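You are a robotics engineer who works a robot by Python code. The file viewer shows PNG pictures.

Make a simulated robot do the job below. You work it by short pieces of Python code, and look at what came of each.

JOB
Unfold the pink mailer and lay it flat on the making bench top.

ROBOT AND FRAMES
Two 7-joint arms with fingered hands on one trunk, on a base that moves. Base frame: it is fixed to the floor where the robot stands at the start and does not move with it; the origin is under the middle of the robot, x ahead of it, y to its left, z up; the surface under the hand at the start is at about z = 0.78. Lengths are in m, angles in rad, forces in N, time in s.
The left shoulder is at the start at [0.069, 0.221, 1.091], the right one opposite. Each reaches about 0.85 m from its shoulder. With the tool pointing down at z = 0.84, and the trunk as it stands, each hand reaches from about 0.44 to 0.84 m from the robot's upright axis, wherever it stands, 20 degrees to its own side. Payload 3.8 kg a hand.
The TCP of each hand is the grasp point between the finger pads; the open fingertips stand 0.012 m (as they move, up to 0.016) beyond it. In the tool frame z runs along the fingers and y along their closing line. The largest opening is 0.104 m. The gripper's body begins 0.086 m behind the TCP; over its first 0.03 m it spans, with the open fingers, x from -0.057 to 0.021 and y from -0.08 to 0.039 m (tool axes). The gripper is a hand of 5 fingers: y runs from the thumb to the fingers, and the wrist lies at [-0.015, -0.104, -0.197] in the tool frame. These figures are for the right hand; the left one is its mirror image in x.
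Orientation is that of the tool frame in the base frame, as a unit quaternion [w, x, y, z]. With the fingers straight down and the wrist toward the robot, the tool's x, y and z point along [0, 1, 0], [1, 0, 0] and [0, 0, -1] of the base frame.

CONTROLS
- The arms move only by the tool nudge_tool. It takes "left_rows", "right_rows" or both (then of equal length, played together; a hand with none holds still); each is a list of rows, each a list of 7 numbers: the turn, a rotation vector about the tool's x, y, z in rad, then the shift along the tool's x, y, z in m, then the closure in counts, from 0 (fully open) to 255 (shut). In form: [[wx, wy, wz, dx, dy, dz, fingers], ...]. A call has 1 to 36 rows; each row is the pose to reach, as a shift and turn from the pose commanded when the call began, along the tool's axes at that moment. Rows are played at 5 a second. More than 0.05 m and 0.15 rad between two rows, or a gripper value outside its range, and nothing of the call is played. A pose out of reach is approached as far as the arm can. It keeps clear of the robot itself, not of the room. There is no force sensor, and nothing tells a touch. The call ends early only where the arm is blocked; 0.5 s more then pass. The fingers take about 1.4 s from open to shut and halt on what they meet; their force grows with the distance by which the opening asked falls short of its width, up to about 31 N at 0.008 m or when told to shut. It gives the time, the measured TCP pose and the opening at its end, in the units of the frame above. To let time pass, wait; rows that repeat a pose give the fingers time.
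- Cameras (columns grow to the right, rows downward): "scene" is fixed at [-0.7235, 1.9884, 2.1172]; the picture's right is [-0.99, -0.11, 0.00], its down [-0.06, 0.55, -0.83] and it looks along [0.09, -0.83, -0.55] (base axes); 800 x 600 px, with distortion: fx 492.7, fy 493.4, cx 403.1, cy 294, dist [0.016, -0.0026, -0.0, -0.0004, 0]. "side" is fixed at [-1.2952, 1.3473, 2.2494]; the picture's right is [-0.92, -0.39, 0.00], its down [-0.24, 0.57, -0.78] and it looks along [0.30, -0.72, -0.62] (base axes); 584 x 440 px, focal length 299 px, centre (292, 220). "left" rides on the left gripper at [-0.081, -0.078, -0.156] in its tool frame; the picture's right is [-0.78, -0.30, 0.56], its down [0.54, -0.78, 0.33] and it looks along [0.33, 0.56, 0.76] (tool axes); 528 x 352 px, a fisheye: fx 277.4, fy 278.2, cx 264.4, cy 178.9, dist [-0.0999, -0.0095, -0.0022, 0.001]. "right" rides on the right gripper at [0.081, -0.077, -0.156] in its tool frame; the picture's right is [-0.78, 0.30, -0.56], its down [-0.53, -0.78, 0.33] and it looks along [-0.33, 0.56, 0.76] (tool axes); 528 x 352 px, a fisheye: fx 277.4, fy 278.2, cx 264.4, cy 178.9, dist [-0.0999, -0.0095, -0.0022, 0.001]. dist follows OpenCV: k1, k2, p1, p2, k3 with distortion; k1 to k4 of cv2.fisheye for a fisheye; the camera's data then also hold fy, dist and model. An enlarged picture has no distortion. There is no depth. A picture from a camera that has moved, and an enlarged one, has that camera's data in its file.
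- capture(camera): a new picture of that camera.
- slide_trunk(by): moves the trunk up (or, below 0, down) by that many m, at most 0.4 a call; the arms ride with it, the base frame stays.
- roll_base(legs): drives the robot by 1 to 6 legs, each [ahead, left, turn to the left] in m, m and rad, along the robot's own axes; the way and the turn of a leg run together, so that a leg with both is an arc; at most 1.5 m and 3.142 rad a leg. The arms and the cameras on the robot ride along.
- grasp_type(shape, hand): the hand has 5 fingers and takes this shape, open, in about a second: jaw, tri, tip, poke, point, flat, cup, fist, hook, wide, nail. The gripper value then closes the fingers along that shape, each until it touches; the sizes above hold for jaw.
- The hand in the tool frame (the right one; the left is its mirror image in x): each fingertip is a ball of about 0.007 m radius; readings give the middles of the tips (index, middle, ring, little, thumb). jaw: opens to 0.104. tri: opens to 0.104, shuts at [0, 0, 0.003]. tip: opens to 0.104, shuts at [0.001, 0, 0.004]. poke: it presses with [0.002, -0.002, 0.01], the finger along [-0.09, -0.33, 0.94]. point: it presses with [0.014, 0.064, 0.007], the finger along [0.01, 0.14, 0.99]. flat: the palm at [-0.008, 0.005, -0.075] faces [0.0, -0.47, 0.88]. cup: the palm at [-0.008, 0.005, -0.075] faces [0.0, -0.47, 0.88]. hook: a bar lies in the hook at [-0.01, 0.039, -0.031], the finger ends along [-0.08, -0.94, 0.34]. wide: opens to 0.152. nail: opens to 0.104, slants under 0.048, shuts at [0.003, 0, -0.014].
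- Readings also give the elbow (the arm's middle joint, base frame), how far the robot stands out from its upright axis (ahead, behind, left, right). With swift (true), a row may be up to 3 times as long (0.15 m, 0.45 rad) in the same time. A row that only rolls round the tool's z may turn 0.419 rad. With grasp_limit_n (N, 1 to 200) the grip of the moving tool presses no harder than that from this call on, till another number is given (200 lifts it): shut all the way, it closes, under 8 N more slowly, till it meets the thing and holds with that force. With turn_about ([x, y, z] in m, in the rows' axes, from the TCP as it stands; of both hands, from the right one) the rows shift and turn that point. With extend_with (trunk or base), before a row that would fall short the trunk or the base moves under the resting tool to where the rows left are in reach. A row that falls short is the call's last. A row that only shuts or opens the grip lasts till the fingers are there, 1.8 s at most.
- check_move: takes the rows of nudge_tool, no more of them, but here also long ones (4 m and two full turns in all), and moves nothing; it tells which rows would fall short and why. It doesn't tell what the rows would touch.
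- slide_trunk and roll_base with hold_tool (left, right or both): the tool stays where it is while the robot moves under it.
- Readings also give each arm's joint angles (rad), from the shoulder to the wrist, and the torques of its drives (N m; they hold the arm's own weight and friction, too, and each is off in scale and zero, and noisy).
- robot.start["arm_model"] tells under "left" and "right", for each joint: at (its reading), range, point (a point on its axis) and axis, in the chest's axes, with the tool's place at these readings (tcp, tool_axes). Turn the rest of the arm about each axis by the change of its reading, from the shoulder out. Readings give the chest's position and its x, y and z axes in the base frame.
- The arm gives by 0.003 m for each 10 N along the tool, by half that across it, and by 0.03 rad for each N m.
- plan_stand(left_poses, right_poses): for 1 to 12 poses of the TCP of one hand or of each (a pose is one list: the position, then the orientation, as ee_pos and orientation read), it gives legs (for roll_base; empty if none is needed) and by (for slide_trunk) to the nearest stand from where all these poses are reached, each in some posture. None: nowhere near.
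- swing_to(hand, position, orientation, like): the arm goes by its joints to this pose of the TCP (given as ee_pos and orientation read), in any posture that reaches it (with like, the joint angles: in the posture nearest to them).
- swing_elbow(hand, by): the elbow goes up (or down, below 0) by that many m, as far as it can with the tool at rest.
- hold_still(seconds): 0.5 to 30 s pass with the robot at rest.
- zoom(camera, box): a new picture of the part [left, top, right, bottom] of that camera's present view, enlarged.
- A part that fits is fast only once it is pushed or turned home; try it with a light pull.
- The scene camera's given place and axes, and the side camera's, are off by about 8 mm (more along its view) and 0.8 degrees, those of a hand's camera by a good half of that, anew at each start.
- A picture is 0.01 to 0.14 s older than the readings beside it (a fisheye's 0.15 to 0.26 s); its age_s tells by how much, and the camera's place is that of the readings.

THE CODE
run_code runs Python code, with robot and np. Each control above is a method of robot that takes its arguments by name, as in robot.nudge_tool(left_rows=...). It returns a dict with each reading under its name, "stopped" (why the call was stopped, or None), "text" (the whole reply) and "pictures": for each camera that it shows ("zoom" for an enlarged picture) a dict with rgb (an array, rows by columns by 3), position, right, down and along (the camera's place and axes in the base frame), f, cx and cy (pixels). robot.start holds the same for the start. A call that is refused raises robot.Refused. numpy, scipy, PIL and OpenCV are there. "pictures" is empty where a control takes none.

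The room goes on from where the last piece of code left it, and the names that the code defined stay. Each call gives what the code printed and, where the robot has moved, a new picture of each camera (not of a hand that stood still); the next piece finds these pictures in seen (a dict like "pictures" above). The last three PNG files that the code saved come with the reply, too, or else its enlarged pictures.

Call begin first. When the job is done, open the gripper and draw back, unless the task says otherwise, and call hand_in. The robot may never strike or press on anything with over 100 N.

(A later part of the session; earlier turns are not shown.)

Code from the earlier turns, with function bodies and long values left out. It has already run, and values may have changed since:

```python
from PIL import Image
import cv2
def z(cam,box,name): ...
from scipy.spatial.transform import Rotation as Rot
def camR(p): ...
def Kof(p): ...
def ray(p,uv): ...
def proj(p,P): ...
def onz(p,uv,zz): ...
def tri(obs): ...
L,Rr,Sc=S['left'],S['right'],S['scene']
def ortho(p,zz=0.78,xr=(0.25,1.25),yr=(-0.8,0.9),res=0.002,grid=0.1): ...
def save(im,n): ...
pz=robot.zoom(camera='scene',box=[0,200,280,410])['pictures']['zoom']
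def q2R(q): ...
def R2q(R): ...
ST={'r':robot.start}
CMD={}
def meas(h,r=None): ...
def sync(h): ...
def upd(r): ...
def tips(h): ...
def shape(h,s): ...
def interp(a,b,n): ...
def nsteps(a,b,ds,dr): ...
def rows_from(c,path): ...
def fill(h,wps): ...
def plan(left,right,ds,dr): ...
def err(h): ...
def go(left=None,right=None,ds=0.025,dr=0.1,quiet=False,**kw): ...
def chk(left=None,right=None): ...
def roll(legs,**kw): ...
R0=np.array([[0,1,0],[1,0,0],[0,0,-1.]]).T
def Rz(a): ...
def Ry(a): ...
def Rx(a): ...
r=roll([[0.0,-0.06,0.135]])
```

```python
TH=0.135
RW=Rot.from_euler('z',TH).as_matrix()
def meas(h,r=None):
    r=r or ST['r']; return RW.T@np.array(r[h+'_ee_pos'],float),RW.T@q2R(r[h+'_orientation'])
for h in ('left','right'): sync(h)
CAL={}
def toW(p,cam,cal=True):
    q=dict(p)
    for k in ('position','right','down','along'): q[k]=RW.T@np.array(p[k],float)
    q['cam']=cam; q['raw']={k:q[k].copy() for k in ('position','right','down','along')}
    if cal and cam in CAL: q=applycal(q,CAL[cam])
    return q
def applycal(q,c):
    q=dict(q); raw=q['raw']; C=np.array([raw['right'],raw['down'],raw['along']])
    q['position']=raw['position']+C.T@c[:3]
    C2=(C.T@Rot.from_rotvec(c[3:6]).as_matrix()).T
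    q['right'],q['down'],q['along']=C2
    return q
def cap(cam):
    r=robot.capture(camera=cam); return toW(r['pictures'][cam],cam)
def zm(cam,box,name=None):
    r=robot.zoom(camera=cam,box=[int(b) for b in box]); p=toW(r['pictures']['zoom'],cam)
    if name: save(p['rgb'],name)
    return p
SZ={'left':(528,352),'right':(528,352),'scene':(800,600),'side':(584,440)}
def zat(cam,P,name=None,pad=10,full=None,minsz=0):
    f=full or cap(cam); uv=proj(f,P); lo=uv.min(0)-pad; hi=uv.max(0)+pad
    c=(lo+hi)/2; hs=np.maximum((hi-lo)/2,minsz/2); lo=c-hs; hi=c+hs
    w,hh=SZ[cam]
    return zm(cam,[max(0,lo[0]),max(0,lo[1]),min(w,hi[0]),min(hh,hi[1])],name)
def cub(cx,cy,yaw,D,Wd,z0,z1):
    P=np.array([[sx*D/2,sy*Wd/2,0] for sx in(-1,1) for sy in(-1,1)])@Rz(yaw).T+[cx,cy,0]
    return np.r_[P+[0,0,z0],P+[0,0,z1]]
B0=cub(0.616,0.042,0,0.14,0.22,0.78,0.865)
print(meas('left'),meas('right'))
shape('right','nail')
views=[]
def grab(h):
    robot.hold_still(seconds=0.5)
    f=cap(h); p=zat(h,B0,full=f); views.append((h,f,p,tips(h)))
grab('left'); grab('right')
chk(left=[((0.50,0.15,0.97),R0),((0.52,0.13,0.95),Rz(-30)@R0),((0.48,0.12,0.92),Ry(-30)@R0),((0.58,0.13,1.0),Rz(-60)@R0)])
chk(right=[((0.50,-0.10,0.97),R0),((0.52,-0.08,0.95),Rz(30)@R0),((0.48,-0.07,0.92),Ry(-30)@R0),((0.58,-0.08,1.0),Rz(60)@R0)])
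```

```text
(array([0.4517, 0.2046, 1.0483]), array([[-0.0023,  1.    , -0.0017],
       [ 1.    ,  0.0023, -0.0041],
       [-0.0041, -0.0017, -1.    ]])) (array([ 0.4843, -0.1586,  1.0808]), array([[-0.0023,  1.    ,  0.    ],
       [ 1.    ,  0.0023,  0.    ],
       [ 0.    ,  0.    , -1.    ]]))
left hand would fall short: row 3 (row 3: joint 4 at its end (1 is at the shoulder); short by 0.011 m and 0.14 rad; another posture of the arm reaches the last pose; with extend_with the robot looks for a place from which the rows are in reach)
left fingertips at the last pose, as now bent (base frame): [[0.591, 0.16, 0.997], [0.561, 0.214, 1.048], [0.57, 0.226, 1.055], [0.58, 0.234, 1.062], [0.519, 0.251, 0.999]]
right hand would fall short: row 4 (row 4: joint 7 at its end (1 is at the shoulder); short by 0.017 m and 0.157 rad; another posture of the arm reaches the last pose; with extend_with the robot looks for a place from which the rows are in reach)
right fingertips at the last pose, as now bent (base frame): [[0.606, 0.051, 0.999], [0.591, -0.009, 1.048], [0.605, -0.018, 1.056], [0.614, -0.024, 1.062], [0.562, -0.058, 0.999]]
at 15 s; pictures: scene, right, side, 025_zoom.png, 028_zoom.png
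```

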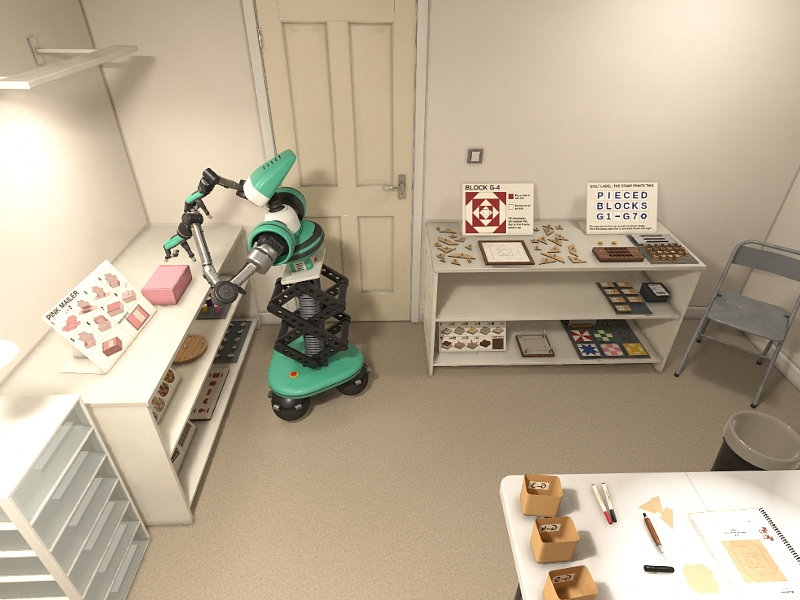

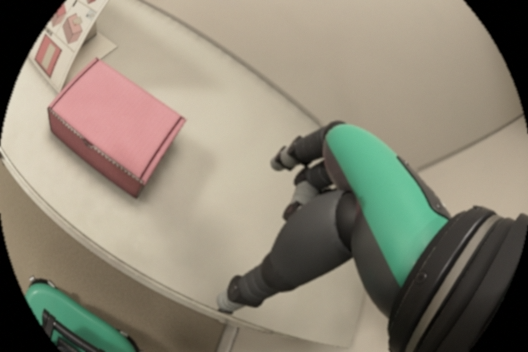

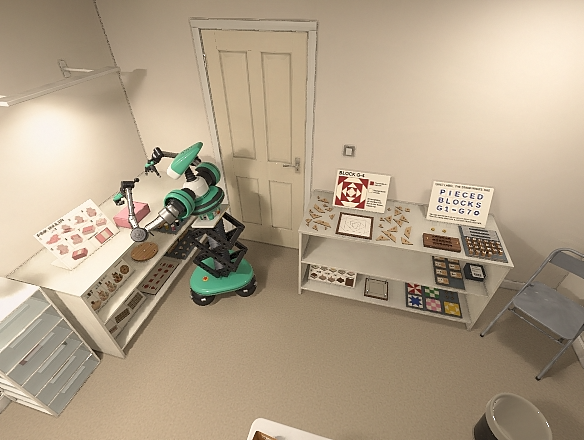

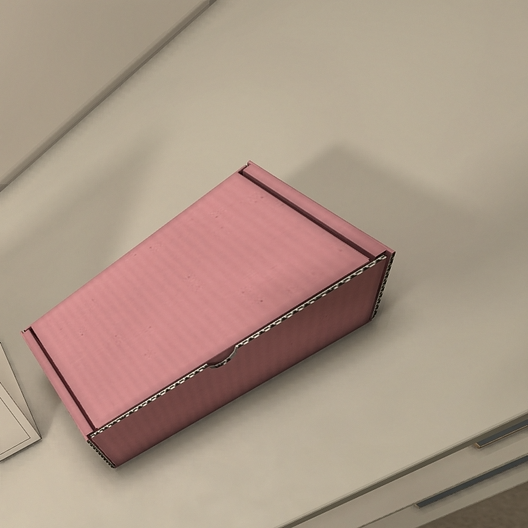

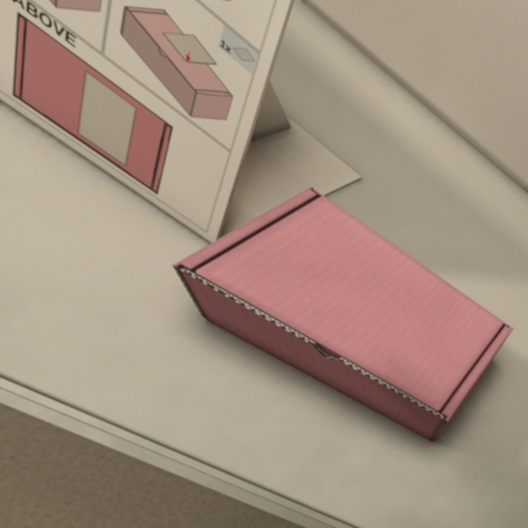

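```python
AM=robot.start['arm_model']
def rodr(a,t):
    K=np.array([[0,-a[2],a[1]],[a[2],0,-a[0]],[-a[1],a[0],0]]); return np.eye(3)+np.sin(t)*K+(1-np.cos(t))*K@K
AMn={h:dict(at=np.array(AM[h]['at']),rng=np.array(AM[h]['range']),pt=np.array(AM[h]['point']),ax=np.array(AM[h]['axis'])/np.linalg.norm(AM[h]['axis'],axis=1)[:,None],tcp=np.array(AM[h]['tcp']),T=np.array(AM[h]['tool_axes']).T) for h in AM}
def chest():
    r=ST['r']; return RW.T@np.array(r['chest position']),RW.T@np.array(r['chest axes']).T
def fk(h,q,ch=None):
    m=AMn[h]; cp,cR=ch or chest(); R=cR.copy(); t=cp.copy(); pts=[];axs=[]
    for i in range(7):
        pts.append(R@m['pt'][i]+t); axs.append(R@m['ax'][i])
        Ri=rodr(m['ax'][i],q[i]-m['at'][i]); t=t+R@(m['pt'][i]-Ri@m['pt'][i]); R=R@Ri
    return R@m['tcp']+t,R@m['T'],np.array(pts),np.array(axs)
for h in ('left','right'):
    p,R,pts,axs=fk(h,ST['r'][h+'_joint angles']); print(p,meas(h)[0]); print(R); print(pts)
def ik(h,p,R,q0,ch=None,it=80,center=0.05):
    m=AMn[h]; q=np.array(q0,float); lo,hi=m['rng'].T; mid=(lo+hi)/2; half=(hi-lo)/2
    for k in range(it):
        pp,RR,pts,axs=fk(h,q,ch)
        e=np.r_[p-pp,0.3*Rot.from_matrix(R@RR.T).as_rotvec()]
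        J=np.r_[np.cross(axs,pp-pts).T,0.3*axs.T]
        Ji=J.T@np.linalg.inv(J@J.T+1e-4*np.eye(6))
        u=(q-mid)/half
        dq=Ji@e+(np.eye(7)-Ji@J)@(-u**5*center*8)*(k<it-10)
        s=np.abs(dq).max()
        if s>0.3: dq*=0.3/s
        q=np.clip(q+dq,lo,hi)
    pp,RR,pts,axs=fk(h,q,ch)
    return q,np.linalg.norm(p-pp)+0.3*np.linalg.norm(Rot.from_matrix(R@RR.T).as_rotvec()),np.minimum(q-lo,hi-q).min(),pts[3]
SEEDS=[[1.07,0.9,-0.2,2.0,1.08,-1.5,0.7],[1.76,0.67,-0.96,2.0,-1.98,1.5,-2.0],[0.8,0.6,-0.5,1.5,0,-1,0],[0.8,0.6,-0.5,1.5,0,1,0],[1.2,1.0,-0.8,1.6,2,1,2],[1.2,1.0,-0.8,1.6,-2,-1,-2],[1.2,1.0,-0.8,1.6,-1,1,0],[1.2,1.0,-0.8,1.6,1,-1,0],[1.2,1.0,-0.8,1.6,2,-1,0]]
def iks(h,p,R,ch=None,show=True):
    out=[]
    for s in SEEDS:
        q,e,mg,el=ik(h,np.array(p,float),R,s,ch)
        if e<0.003 and not any(np.abs(q-o[0]).max()<0.25 for o in out): out.append((q,mg,el))
    out.sort(key=lambda o:-o[1])
    if show:
        for o in out: print('  ',np.round(o[0],2),'mg %.2f'%o[1],'elbow',np.round(o[2],2))
    return out
for h,y in (('left',0.05),('right',-0.165)):
    for nm,R in (('down',R0),('p30',Ry(-30)@R0),('yaw45',Rz(-45 if h=='left' else 45)@R0),('yaw90',Rz(-90 if h=='left' else 90)@R0),('yaw-45',Rz(45 if h=='left' else -45)@R0)):
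        print(h,nm); iks(h,(0.6,y,0.86),R)
```

```text
[0.4504 0.2028 1.0481] [0.4503 0.2018 1.0479]
[[-0.0018  1.     -0.003 ]
 [ 1.      0.0017 -0.0003]
 [-0.0002 -0.003  -1.    ]]
[[0.0648 0.0914 1.0907]
 [0.0647 0.1605 1.0907]
 [0.1051 0.23   1.0559]
 [0.2213 0.3891 0.9939]
 [0.278  0.3455 1.0762]
 [0.3466 0.2177 1.2456]
 [0.3795 0.2178 1.2016]]
[ 0.4829 -0.1599  1.0805] [ 0.4829 -0.1608  1.0814]
[[-0.0013  1.     -0.0006]
 [ 1.      0.0012 -0.0012]
 [-0.0012 -0.0006 -1.    ]]
[[ 0.0651 -0.2127  1.0907]
 [ 0.0652 -0.2817  1.0907]
 [ 0.1337 -0.3365  1.0894]
 [ 0.3089 -0.4451  1.103 ]
 [ 0.3499 -0.3642  1.1636]
 [ 0.3787 -0.1748  1.2778]
 [ 0.4117 -0.1748  1.2338]]
left down
   [ 1.84  0.71 -1.74  1.76 -2.15  1.14 -1.93] mg 0.71 elbow [0.3  0.33 1.1 ]
   [ 1.51  0.7  -1.34  1.76  0.82 -1.32  1.06] mg 0.68 elbow [0.3  0.33 1.03]
left p30
   [ 0.69  0.56 -0.71  2.04 -0.11 -1.19  0.91] mg 0.47 elbow [0.2  0.3  0.87]
left yaw45
   [ 1.32  0.73 -1.05  1.61  1.26 -1.13 -0.03] mg 0.88 elbow [0.28 0.34 1.  ]
   [ 0.95  0.37 -0.43  1.61 -2.3   1.5   2.89] mg 0.11 elbow [0.27 0.25 0.9 ]
left yaw90
   [ 1.67  0.6  -1.49  1.16 -1.09  1.23  2.02] mg 0.77 elbow [0.32 0.3  1.07]
   [ 1.44  0.54 -1.07  1.16  1.74 -1.41 -1.06] mg 0.60 elbow [0.32 0.29 1.02]
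left yaw-45
   [ 1.99  0.41 -1.93  1.55 -1.98  1.52 -1.18] mg 0.48 elbow [0.34 0.25 1.14]
   [ 1.84  0.45 -1.74  1.55  1.01 -1.64  1.9 ] mg 0.37 elbow [0.34 0.26 1.1 ]
   [ 0.88 -0.13 -0.39  1.55 -0.48 -1.92  0.95] mg 0.09 elbow [0.27 0.11 0.88]
right down
   [ 1.85  0.7  -1.75  1.75 -2.15  1.15 -1.92] mg 0.71 elbow [ 0.31 -0.45  1.1 ]
   [ 1.52  0.69 -1.35  1.75  0.82 -1.33  1.08] mg 0.68 elbow [ 0.3  -0.45  1.03]
right p30
   [ 0.7   0.54 -0.72  2.03 -0.12 -1.2   0.91] mg 0.48 elbow [ 0.21 -0.42  0.87]
right yaw45
   [ 1.33  0.72 -1.06  1.61  1.25 -1.13 -0.02] mg 0.88 elbow [ 0.29 -0.45  1.  ]
   [ 0.94  0.35 -0.42  1.61 -2.32  1.51  2.89] mg 0.11 elbow [ 0.27 -0.37  0.9 ]
right yaw90
   [ 1.67  0.59 -1.49  1.16 -1.09  1.23  2.03] mg 0.78 elbow [ 0.32 -0.42  1.07]
   [ 1.44  0.54 -1.07  1.16  1.73 -1.4  -1.05] mg 0.60 elbow [ 0.32 -0.41  1.02]
right yaw-45
   [ 1.99  0.4  -1.94  1.54 -1.97  1.53 -1.17] mg 0.48 elbow [ 0.34 -0.37  1.14]
   [ 1.84  0.43 -1.74  1.54  1.02 -1.64  1.91] mg 0.37 elbow [ 0.34 -0.38  1.1 ]
   [ 0.89 -0.13 -0.4   1.54 -0.47 -1.92  0.96] mg 0.08 elbow [ 0.27 -0.23  0.88]
at 15 s; pictures: none, as the robot has not moved
```

```python
def swing(h,p,R,like=None):
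    kw={} if like is None else {'like':[float(x) for x in like]}
    r=upd(robot.swing_to(hand=h,position=[float(x) for x in RW@np.array(p,float)],orientation=R2q(RW@R),**kw))
    sync(h); print(h,'swing',r['stopped'],meas(h)[0],r[h+'_joint angles']); return r
R=Rz(30)@R0; p=np.array([0.55,-0.22,1.05])
q,e,mg,el=ik('right',p,R,[1.33,0.72,-1.06,1.61,1.25,-1.13,-0.02]); print(q,e,mg,el)
swing('right',p,R,q)
grab('right')
for pose in [((0.56,-0.12,0.98),Rz(40)@R0),((0.60,-0.14,0.95),Rz(0)@R0),((0.53,-0.12,0.93),Ry(-25)@Rz(20)@R0),((0.66,-0.14,0.96),Rz(70)@R0)]:
    go(right=[pose],ds=0.04,dr=0.14); print(ST['r']['right_joint angles']); grab('right')
go(right=[((0.56,-0.25,1.02),Rz(30)@R0)],ds=0.04,dr=0.14)
def mosaic(ims,n=3,s=352):
    ims=[cv2.resize(i,(s,int(s*i.shape[0]/i.shape[1]))) for i in ims]; H=max(i.shape[0] for i in ims)
    ims=[np.pad(i,((0,H-i.shape[0]),(0,0),(0,0))) for i in ims]
    while len(ims)%n: ims.append(np.zeros_like(ims[0]))
    return np.vstack([np.hstack(ims[i:i+n]) for i in range(0,len(ims),n)])
save(mosaic([v[2]['rgb'] for v in views[1:]]),'a.png')
```

```text
[ 1.8757  0.9513 -1.2367  1.8065  1.505  -1.3515  0.3542] 2.570265090260426e-16 0.6556209188374424 [ 0.2559 -0.5031  1.1191]
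right swing None [ 0.5498 -0.2203  1.0502] [1.834, 0.944, -1.185, 1.81, 1.484, -1.375, 0.358]
right p [ 0.5607 -0.1202  0.9805] err mm/deg [ 0.7 -0.2  0.5] [0.2 0.  0.1] w 0.0987
[1.717, 0.724, -1.25, 1.761, 1.37, -1.241, 0.34]
right p [ 0.6007 -0.139   0.9509] err mm/deg [0.7 1.  0.9] [ 0.3 -0.  -0. ] w 0.0987
[1.745, 0.621, -1.379, 1.71, 1.004, -1.431, 1.079]
right p [ 0.5308 -0.1191  0.9302] err mm/deg [0.8 0.9 0.2] [ 0.1 -0.3  0.1] w 0.0987
[1.644, 0.876, -1.517, 2.265, 0.449, -1.21, 1.176]
right p [ 0.66   -0.1396  0.9591] err mm/deg [ 0.   0.4 -0.9] [0.2 0.2 0.3] w 0.0987
[1.799, 0.428, -1.377, 0.946, 1.899, -1.258, -0.747]
right p [ 0.5593 -0.25    1.0194] err mm/deg [-0.7  0.  -0.6] [ 0.2 -0.5  0.1] w 0.0987
at 41 s; pictures: scene, right, side, a.png
```

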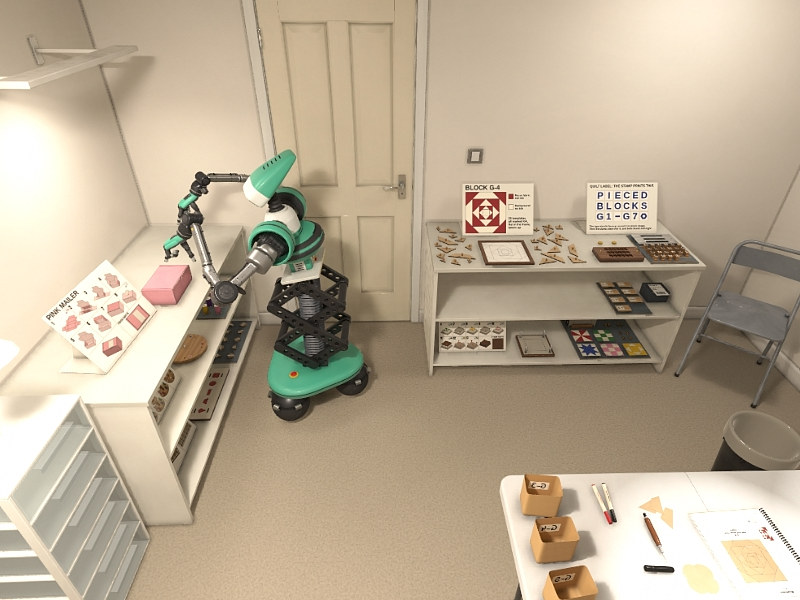

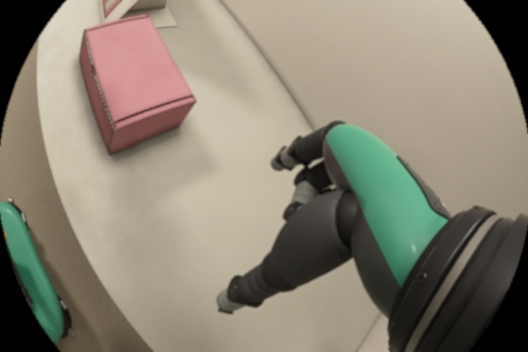

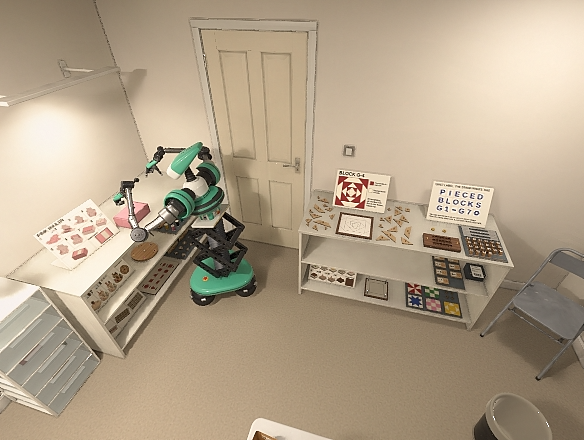

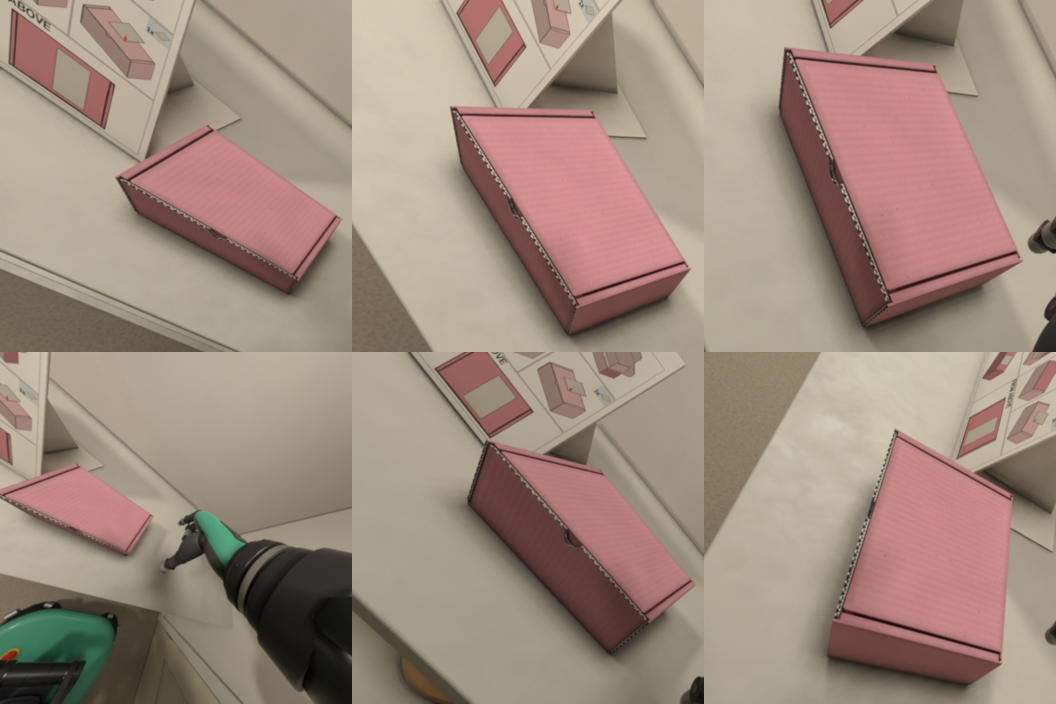

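```python
for pose in [((0.52,0.17,1.0),Rz(-30)@R0),((0.56,0.13,0.97),Rz(-55)@R0),((0.52,0.15,0.95),Ry(-20)@Rz(-20)@R0),((0.53,0.14,0.97),Rz(0)@R0),((0.57,0.12,1.02),Rz(-70)@R0)]:
    go(left=[pose],ds=0.04,dr=0.14); print(ST['r']['left_joint angles']); grab('left')
save(mosaic([v[2]['rgb'] for v in views if v[0]=='left']),'a.png')
```

```text
left p [0.518  0.1688 1.0014] err mm/deg [-2.  -1.2  1.4] [-0.1 -0.2  0.2] w 0.0964
[1.075, 0.887, -0.36, 1.974, 1.218, -1.649, 0.164]
left p [0.5598 0.1282 0.9695] err mm/deg [-0.2 -1.8 -0.5] [ 0.2 -0.1 -0.1] w 0.0964
[1.168, 0.709, -0.473, 1.686, 1.326, -1.618, -0.323]
left p [0.5185 0.1501 0.9511] err mm/deg [-1.5  0.1  1.1] [ 0.1 -0.2  0. ] w 0.0964
[0.6, 0.979, -0.222, 2.33, 0.763, -1.26, 0.412]
left p [0.5285 0.138  0.9711] err mm/deg [-1.5 -2.   1.1] [0.4 0.1 0.3] w 0.0964
[1.058, 0.714, -0.471, 2.072, 0.752, -1.84, 0.688]
left p [0.5701 0.119  1.0208] err mm/deg [ 0.1 -1.   0.8] [ 0.4 -0.1 -0.2] w 0.0964
[1.346, 0.552, -0.443, 1.456, 1.386, -1.81, -0.576]
at 61 s; pictures: scene, left, side, a.png
```

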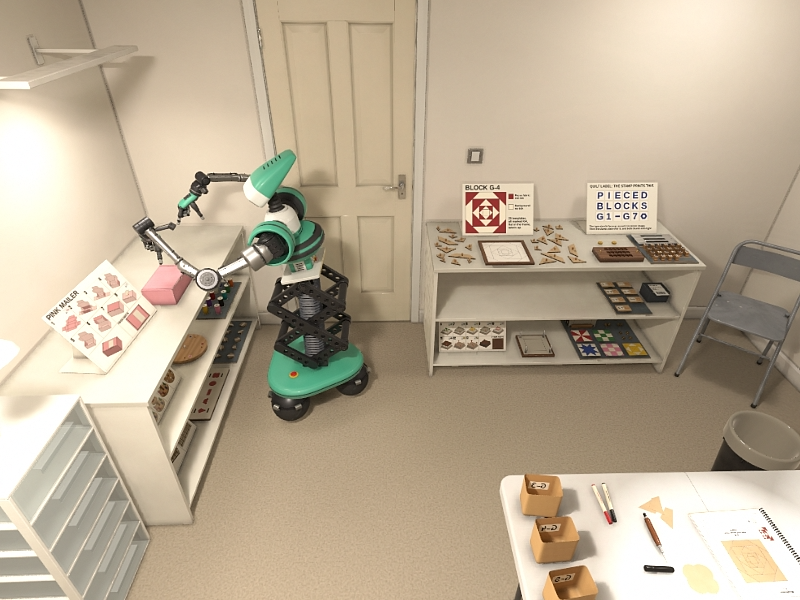

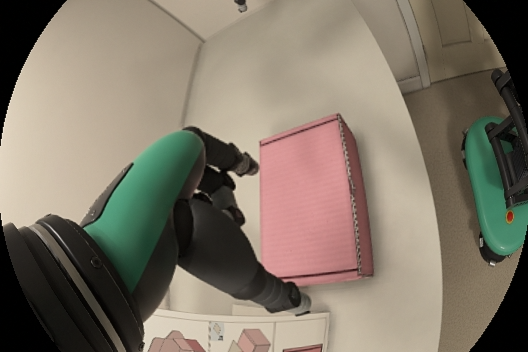

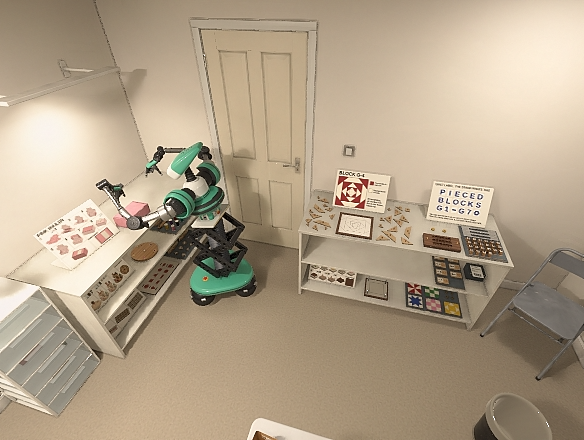

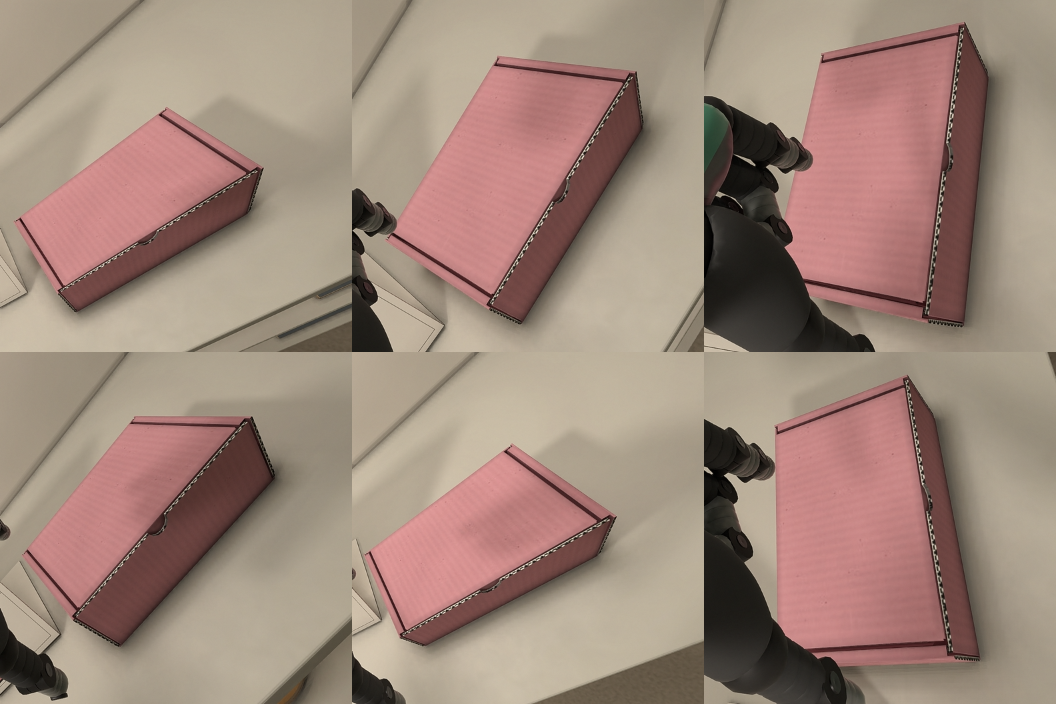

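```python
from scipy.optimize import least_squares
from scipy.spatial import ConvexHull
def pinkmask(im):
    f=cv2.GaussianBlur(im,(3,3),0).astype(float)+1
    return ((f[...,0]/f[...,1]>1.28)&(f[...,0]>35)&(f[...,2]/f[...,1]>0.85)).astype(np.uint8)
def contour(p,seedP):
    m=pinkmask(p['rgb']); m=cv2.morphologyEx(m,cv2.MORPH_CLOSE,np.ones((9,9),np.uint8))
    n,lab=cv2.connectedComponents(m); u=proj(p,seedP)[0].astype(int); l=lab[u[1],u[0]]
    c=max(cv2.findContours((lab==l).astype(np.uint8),cv2.RETR_EXTERNAL,cv2.CHAIN_APPROX_NONE)[0],key=len)[:,0,:]
    g=cv2.cvtColor(p['rgb'],cv2.COLOR_RGB2GRAY); out=(lab!=l)&(g<75); out=cv2.morphologyEx(out.astype(np.uint8),cv2.MORPH_OPEN,np.ones((5,5),np.uint8))
    bad=cv2.dilate(out,np.ones((13,13),np.uint8))
    ok=(bad[c[:,1],c[:,0]]==0)&(c.min(1)>2)&(c.max(1)<525)
    return c[ok][::4].astype(float)
def sd(p,P,c):
    h=ConvexHull(proj(p,P)); return (c@h.equations[:,:2].T+h.equations[:,2]).max(1)+0.5
use=[(v[0],v[2],contour(v[2],[0.616,0.042,0.865])) for i,v in enumerate(views) if v[2]['f']>200]
print([(u[0],u[1]['f'],len(u[2])) for u in use])
def res(x):
    P=cub(*x[:7]); cal={'left':x[7:13],'right':x[13:19]}; out=[]
    for h,p,c in use:
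        q=applycal(p,cal[h]); out.append(sd(q,P,c)/q['f']*500)
    pr=np.r_[x[7:10]/0.004,x[10:13]/0.008,x[13:16]/0.004,x[16:19]/0.008]*4
    return np.r_[np.concatenate(out),pr]
x0=np.r_[0.616,0.042,0,0.14,0.22,0.78,0.865,np.zeros(12)]
s=least_squares(res,x0,loss='soft_l1',f_scale=1.0,x_scale=np.r_[.001,.001,.1,.001,.001,.001,.001,np.full(12,.001)])
print(s.x[:7],s.x[7:13],s.x[13:],np.median(np.abs(s.fun)),np.median(np.abs(res(x0))))
def drawcub(p,P,im=None,col=(0,255,0)):
    im=p['rgb'].copy() if im is None else im; uv=proj(p,P)
    for a,b in [(0,1),(1,3),(3,2),(2,0),(4,5),(5,7),(7,6),(6,4),(0,4),(1,5),(2,6),(3,7)]:
        cv2.line(im,tuple((uv[a]*8).astype(int)),tuple((uv[b]*8).astype(int)),col,1,cv2.LINE_AA,3)
    return im
cal={'left':s.x[7:13],'right':s.x[13:19]}
save(mosaic([drawcub(applycal(p,cal[h]),cub(*s.x[:7])) for h,p,c in use[2:11]],s=400),'a.png')
```

```text
[('left', 449.9, 209), ('right', 370.5, 173), ('right', 508.1, 209), ('right', 553.0, 247), ('right', 318.5, 240), ('right', 478.7, 189), ('left', 571.2, 260), ('left', 604.1, 274), ('left', 419.2, 221), ('left', 362.1, 215), ('left', 654.8, 274)]
[0.6178 0.0424 0.6109 0.1368 0.2277 0.7805 0.8652] [-0.0048  0.0059 -0.0013  0.0084  0.0009 -0.0113] [ 0.006   0.006   0.0016  0.0145 -0.0073 -0.003 ] 0.7979234576932864 3.6427979338718584
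at 61 s; pictures: a.png
```

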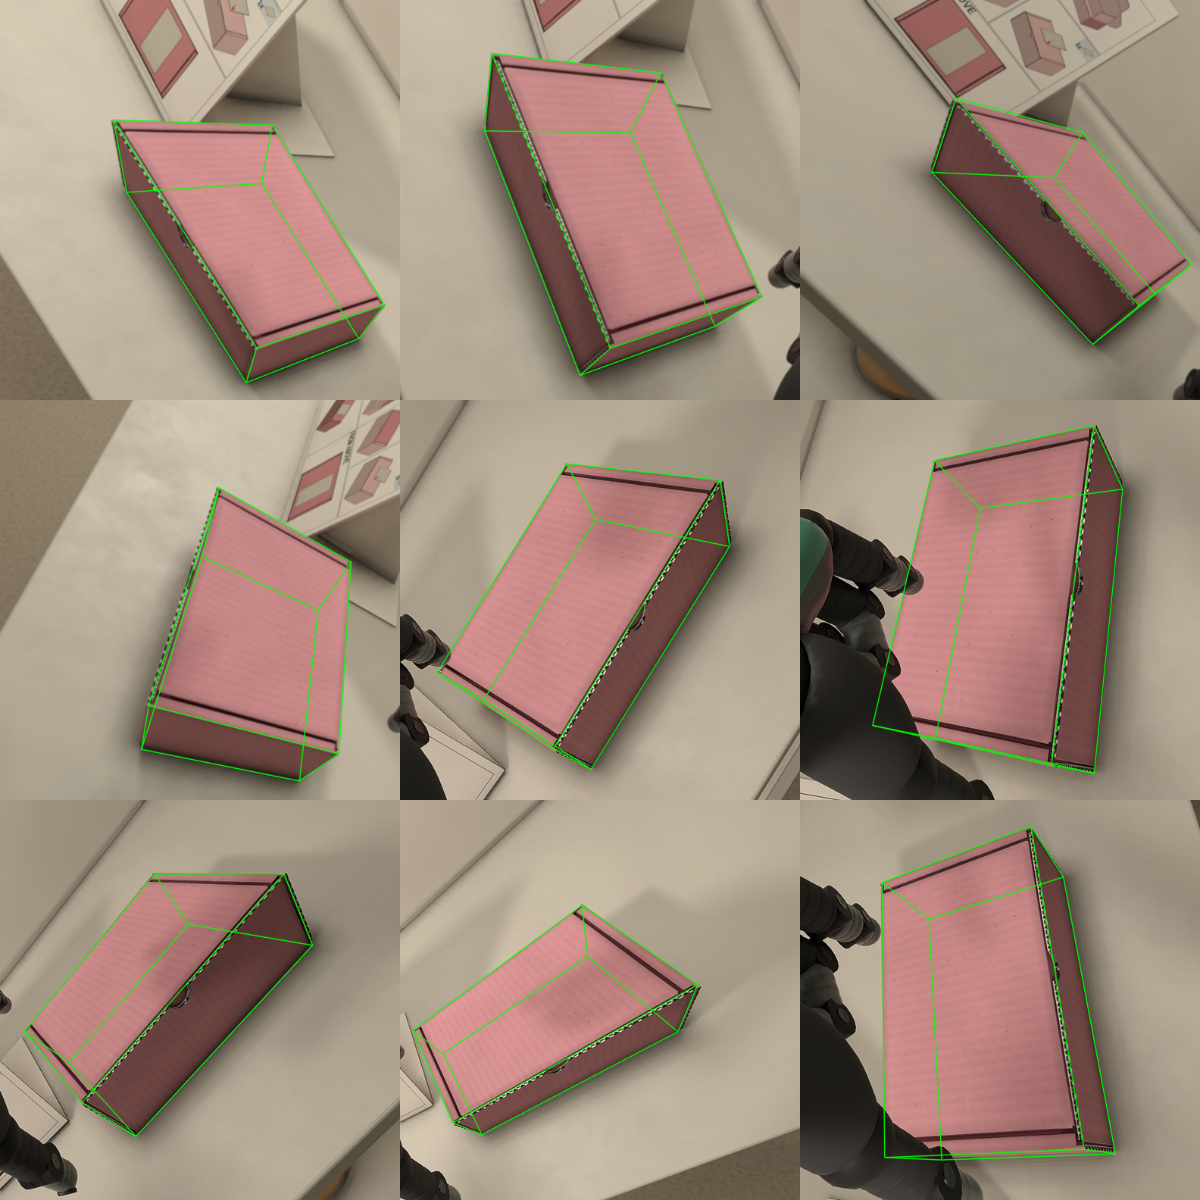

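```python
CAL['left']=s.x[7:13].copy(); CAL['right']=s.x[13:19].copy()
BOX=s.x[:7].copy()
def mark(p,P,im=None,col=(0,255,0),rad=None):
    im=p['rgb'].copy() if im is None else im
    for X,uv in zip(np.array(P).reshape(-1,3),proj(p,P)):
        if np.abs(uv).max()>5000: continue
        rr=2 if rad is None else int(rad*p['f']/((X-p['position'])@p['along']))
        cv2.circle(im,(int(uv[0]),int(uv[1])),max(rr,1),col,1,cv2.LINE_AA)
    return im
ims=[]
for h in ('left','right'):
    T=tips(h)
    for i in (0,4):
        p=zat(h,T[i:i+1],minsz=70); ims.append(mark(p,T[i],rad=0.007))
save(mosaic(ims,2,450),'a.png')
def plane_view(p,O,U,V,ur,vr,res=0.0003):
    us=np.arange(ur[0],ur[1],res); vs=np.arange(vr[1],vr[0],-res); A,B=np.meshgrid(us,vs)
    P=np.array(O)+A.reshape(-1,1)*np.array(U)+B.reshape(-1,1)*np.array(V)
    uv=proj(p,P).astype(np.float32).reshape(A.shape+(2,))
    im=cv2.remap(np.ascontiguousarray(p['rgb']),uv[...,0],uv[...,1],cv2.INTER_LINEAR)
    st=0.01 if res<0.0006 else 0.05
    for u in np.arange(np.ceil(ur[0]/st)*st,ur[1],st):
        c=int((u-ur[0])/res); cv2.line(im,(c,0),(c,8),(0,0,255),1); cv2.putText(im,'%d'%round(u*1000),(c-8,18),0,0.3,(0,0,255),1)
    for v in np.arange(np.ceil(vr[0]/st)*st,vr[1],st):
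        c=int((vr[1]-v)/res); cv2.line(im,(0,c),(8,c),(0,0,255),1); cv2.putText(im,'%d'%round(v*1000),(10,c+3),0,0.3,(0,0,255),1)
    return im
Rb=Rz(BOX[2]); Ob=np.array([BOX[0],BOX[1],0.865])
p=zat('left',cub(*BOX[:7]),pad=4)
save(plane_view(p,Ob,-Rb[:,1],Rb[:,0],(-0.13,0.13),(-0.085,0.085)),'b.png')
pv=applycal(views[9][2],CAL['left'])
save(plane_view(pv,Ob-Rb[:,0]*0.067,-Rb[:,1],[0,0,1],(-0.13,0.13),(-0.095,0.015)),'c.png')
```

```text
at 68 s; pictures: a.png, b.png, c.png
```

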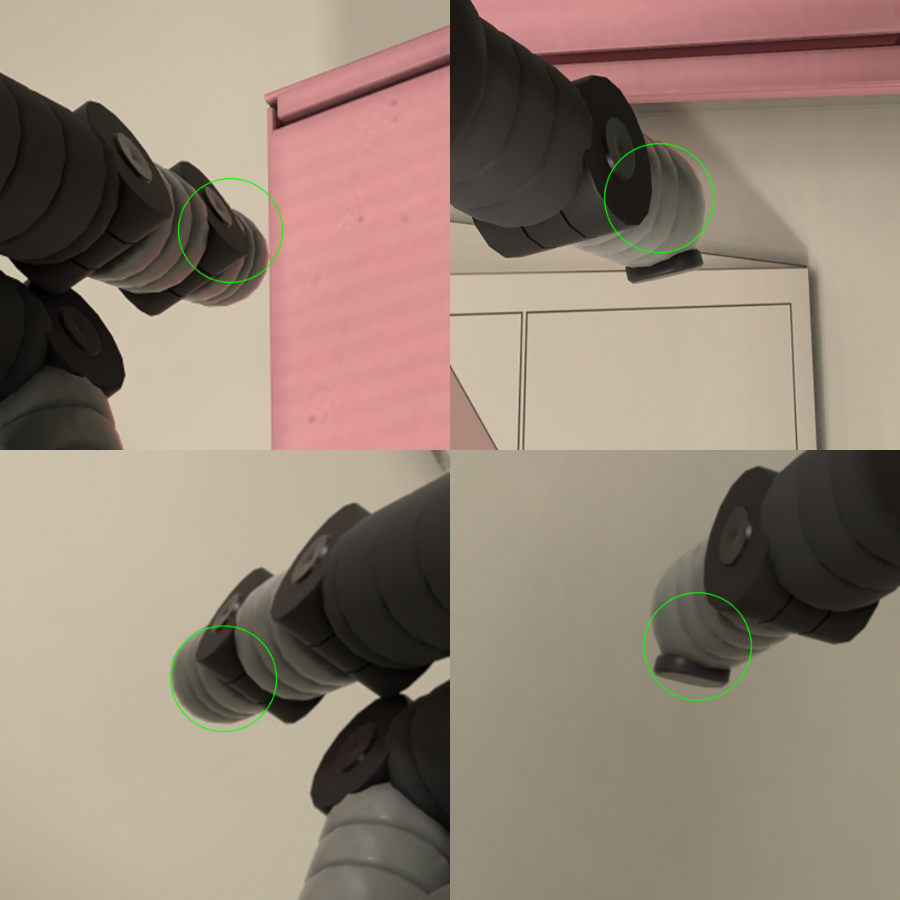

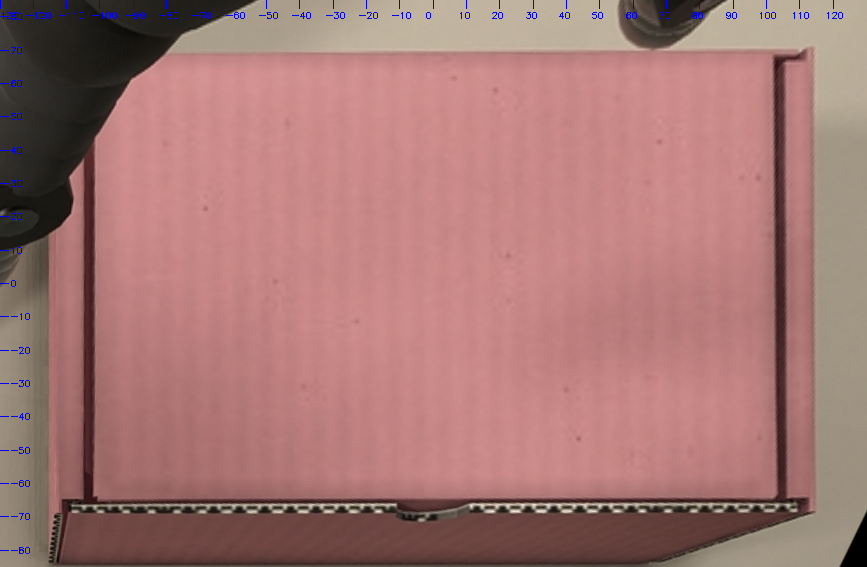

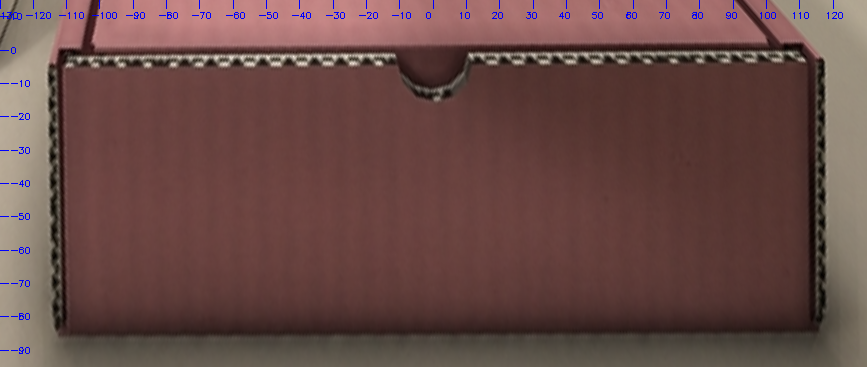

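```python
pl=cap('left'); pr=cap('right')
save(np.vstack([ortho(pl,xr=(0.35,1.1),yr=(-0.8,0.4),res=0.0015),ortho(pr,xr=(0.35,1.1),yr=(-0.8,0.4),res=0.0015)]),'a.png')
go(left=[((0.50,0.17,1.02),Rz(-45)@R0)],right=[((0.58,-0.22,0.98),R0)],ds=0.04,dr=0.14)
shape('right','wide'); print(ST['r']['right_fingertips'],ST['r']['right_width'])
go(right=[(None,None,25)]); print(ST['r']['right_fingertips'],ST['r']['right_width'])
Tp=np.r_[tips('right'),[meas('right')[0]+[-0.1,0,0.2]]]
zat('scene',Tp,'b.png',pad=8)
zat('left',Tp[:5],'c.png',pad=30)
```

```text
left p [0.4997 0.1683 1.0216] err mm/deg [-0.3 -1.7  1.6] [ 0.3 -0.4 -0.3] w 0.0964
right p [ 0.5801 -0.22    0.9812] err mm/deg [0.1 0.  1.2] [ 0.1 -0.4 -0. ] w 0.0987
[[0.0061, 0.0827, -0.0141], [-0.0121, 0.0786, -0.0104], [-0.0282, 0.0746, -0.0119], [-0.0448, 0.0715, -0.0299], [-0.0012, -0.0833, -0.0134]] 0.1493
right p [ 0.5808 -0.2202  0.9794] err mm/deg [ 0.8 -0.2 -0.6] [-0.1 -0.4  0.1] w 0.1375
[[0.0068, 0.075, -0.0081], [-0.0104, 0.0754, -0.006], [-0.0274, 0.0757, -0.0093], [-0.0441, 0.0697, -0.03], [0.0004, -0.0764, -0.0074]] 0.1375
at 78 s; pictures: scene, right, left, side, a.png, b.png, c.png
```

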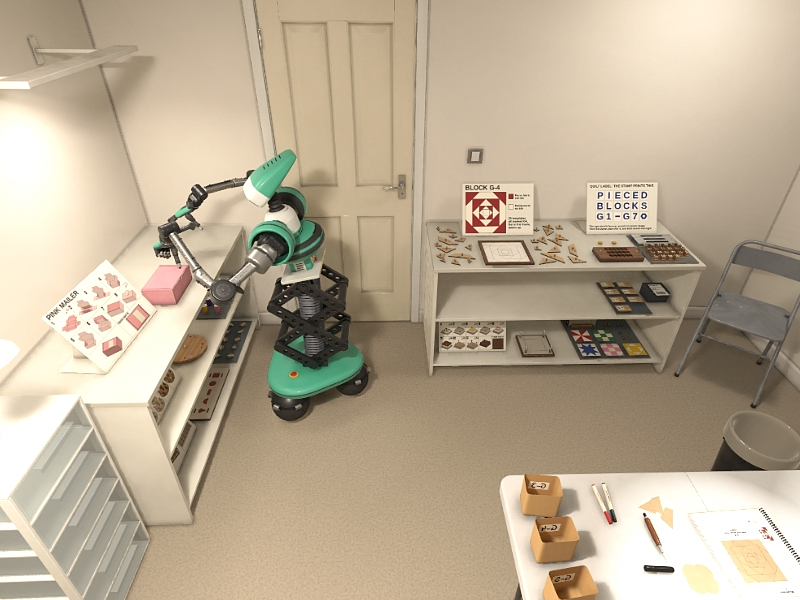

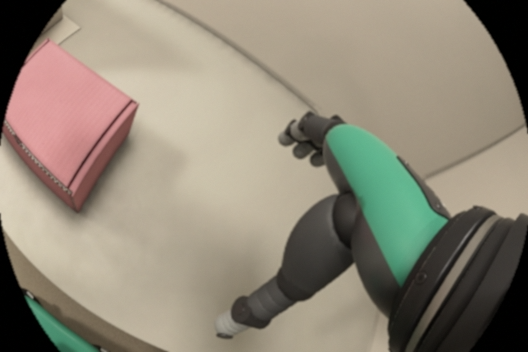

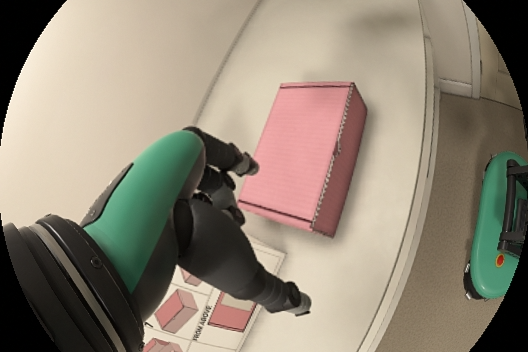

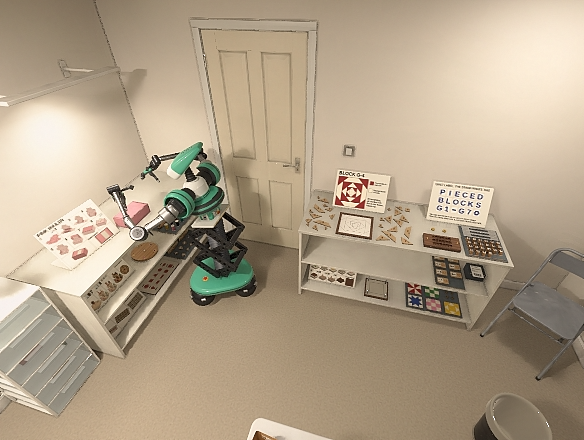

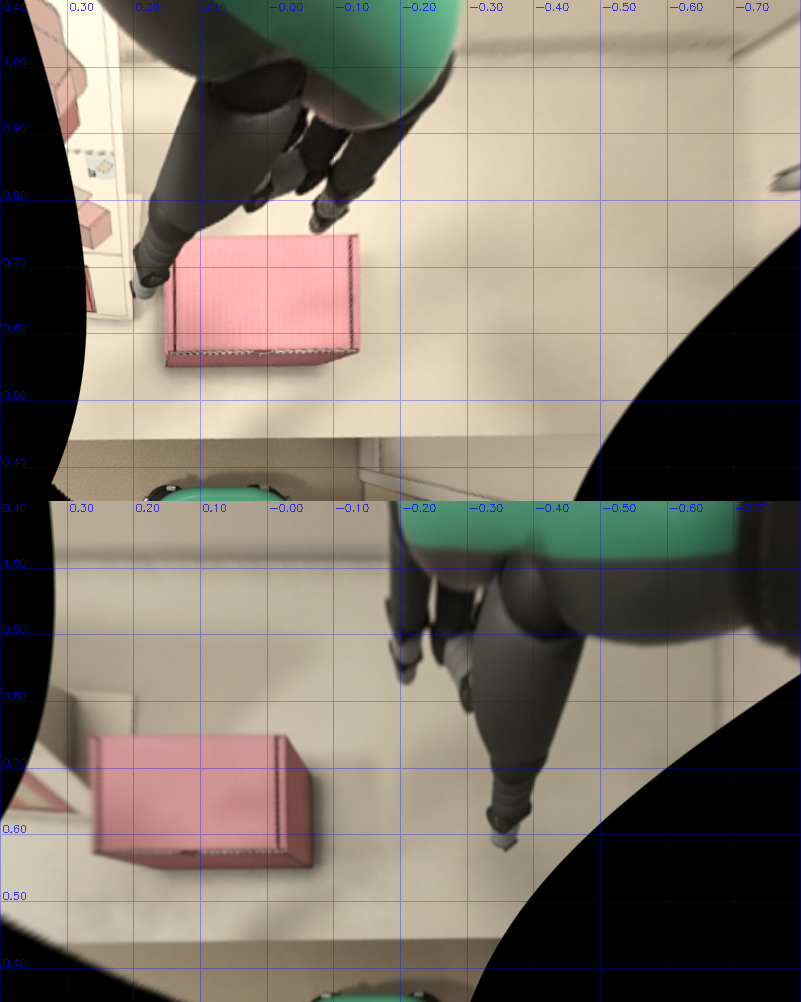

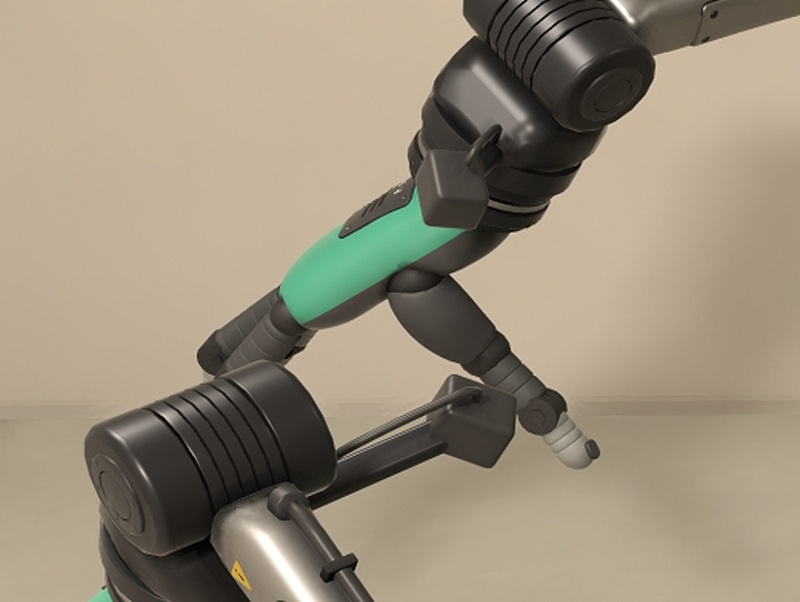

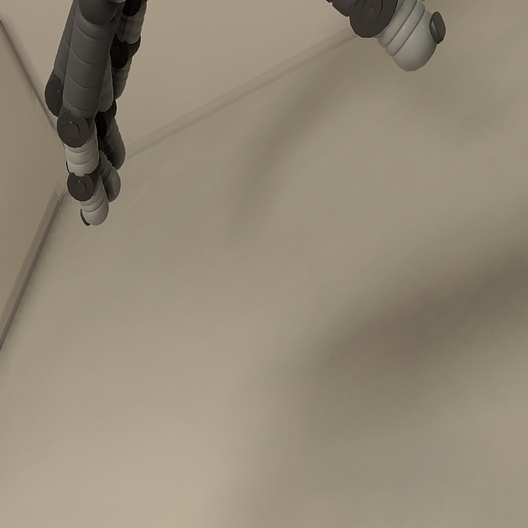

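```python
go(left=[((0.52,0.10,1.02),Rz(-10)@R0)],right=[((0.60,-0.30,0.98),R0)],ds=0.04,dr=0.14)
tipobs=[]
def tipshot(h,idx):
    robot.hold_still(seconds=0.5); r=upd(robot.hold_still(seconds=0.5))
    T=tips(h); f=cap(h)
    for i in idx:
        p=zat(h,T[i:i+1],minsz=50,full=f); tipobs.append((h,p,T[i],i))
for h in ('left','right'):
    shape(h,'poke'); tipshot(h,[0])
    shape(h,'wide'); tipshot(h,[0,4])
    shape(h,'tip'); go(**{h:[(None,None,150)]},quiet=True); tipshot(h,[0,4])
    shape(h,'flat'); tipshot(h,[4])
save(mosaic([mark(p,T,rad=0.007) for h,p,T,i in tipobs[:6]],3,400),'a.png')
save(mosaic([mark(p,T,rad=0.007) for h,p,T,i in tipobs[6:]],3,400),'b.png')
for h,p,T,i in tipobs: print(h,i,proj(p,T)[0]*400/528, 0.007*p['f']/((T-p['position'])@p['along'])*400/528)
shape('left','tip'); shape('right','tip')
```

```text
left p [0.5205 0.0988 1.0198] err mm/deg [ 0.5 -1.2 -0.2] [ 0.1 -0.3  0.2] w 0.0964
right p [ 0.6008 -0.3008  0.9794] err mm/deg [ 0.8 -0.8 -0.6] [ 0.1 -0.2  0.3] w 0.1373
left 0 [200.7725 198.6393] 53.89520429568767
left 0 [204.2732 210.3636] 46.543439421157196
left 4 [196.6952 243.9736] 78.90349527721061
left 0 [200.0698 203.8351] 49.550340111603006
left 4 [198.1244 194.7864] 58.65218786097419
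left 4 [204.3365 207.5234] 60.062177207604314
right 0 [203.0636 198.1599] 55.047634433561505
right 0 [198.3437 208.4405] 47.45184378944498
right 4 [210.6724 258.9379] 81.47815182775953
right 0 [203.6109 203.3199] 50.51062176523593
right 4 [207.8345 192.2832] 60.40459343258023
right 4 [201.5339 211.6264] 61.62097900207121
at 104 s; pictures: scene, right, left, side, a.png, b.png
```

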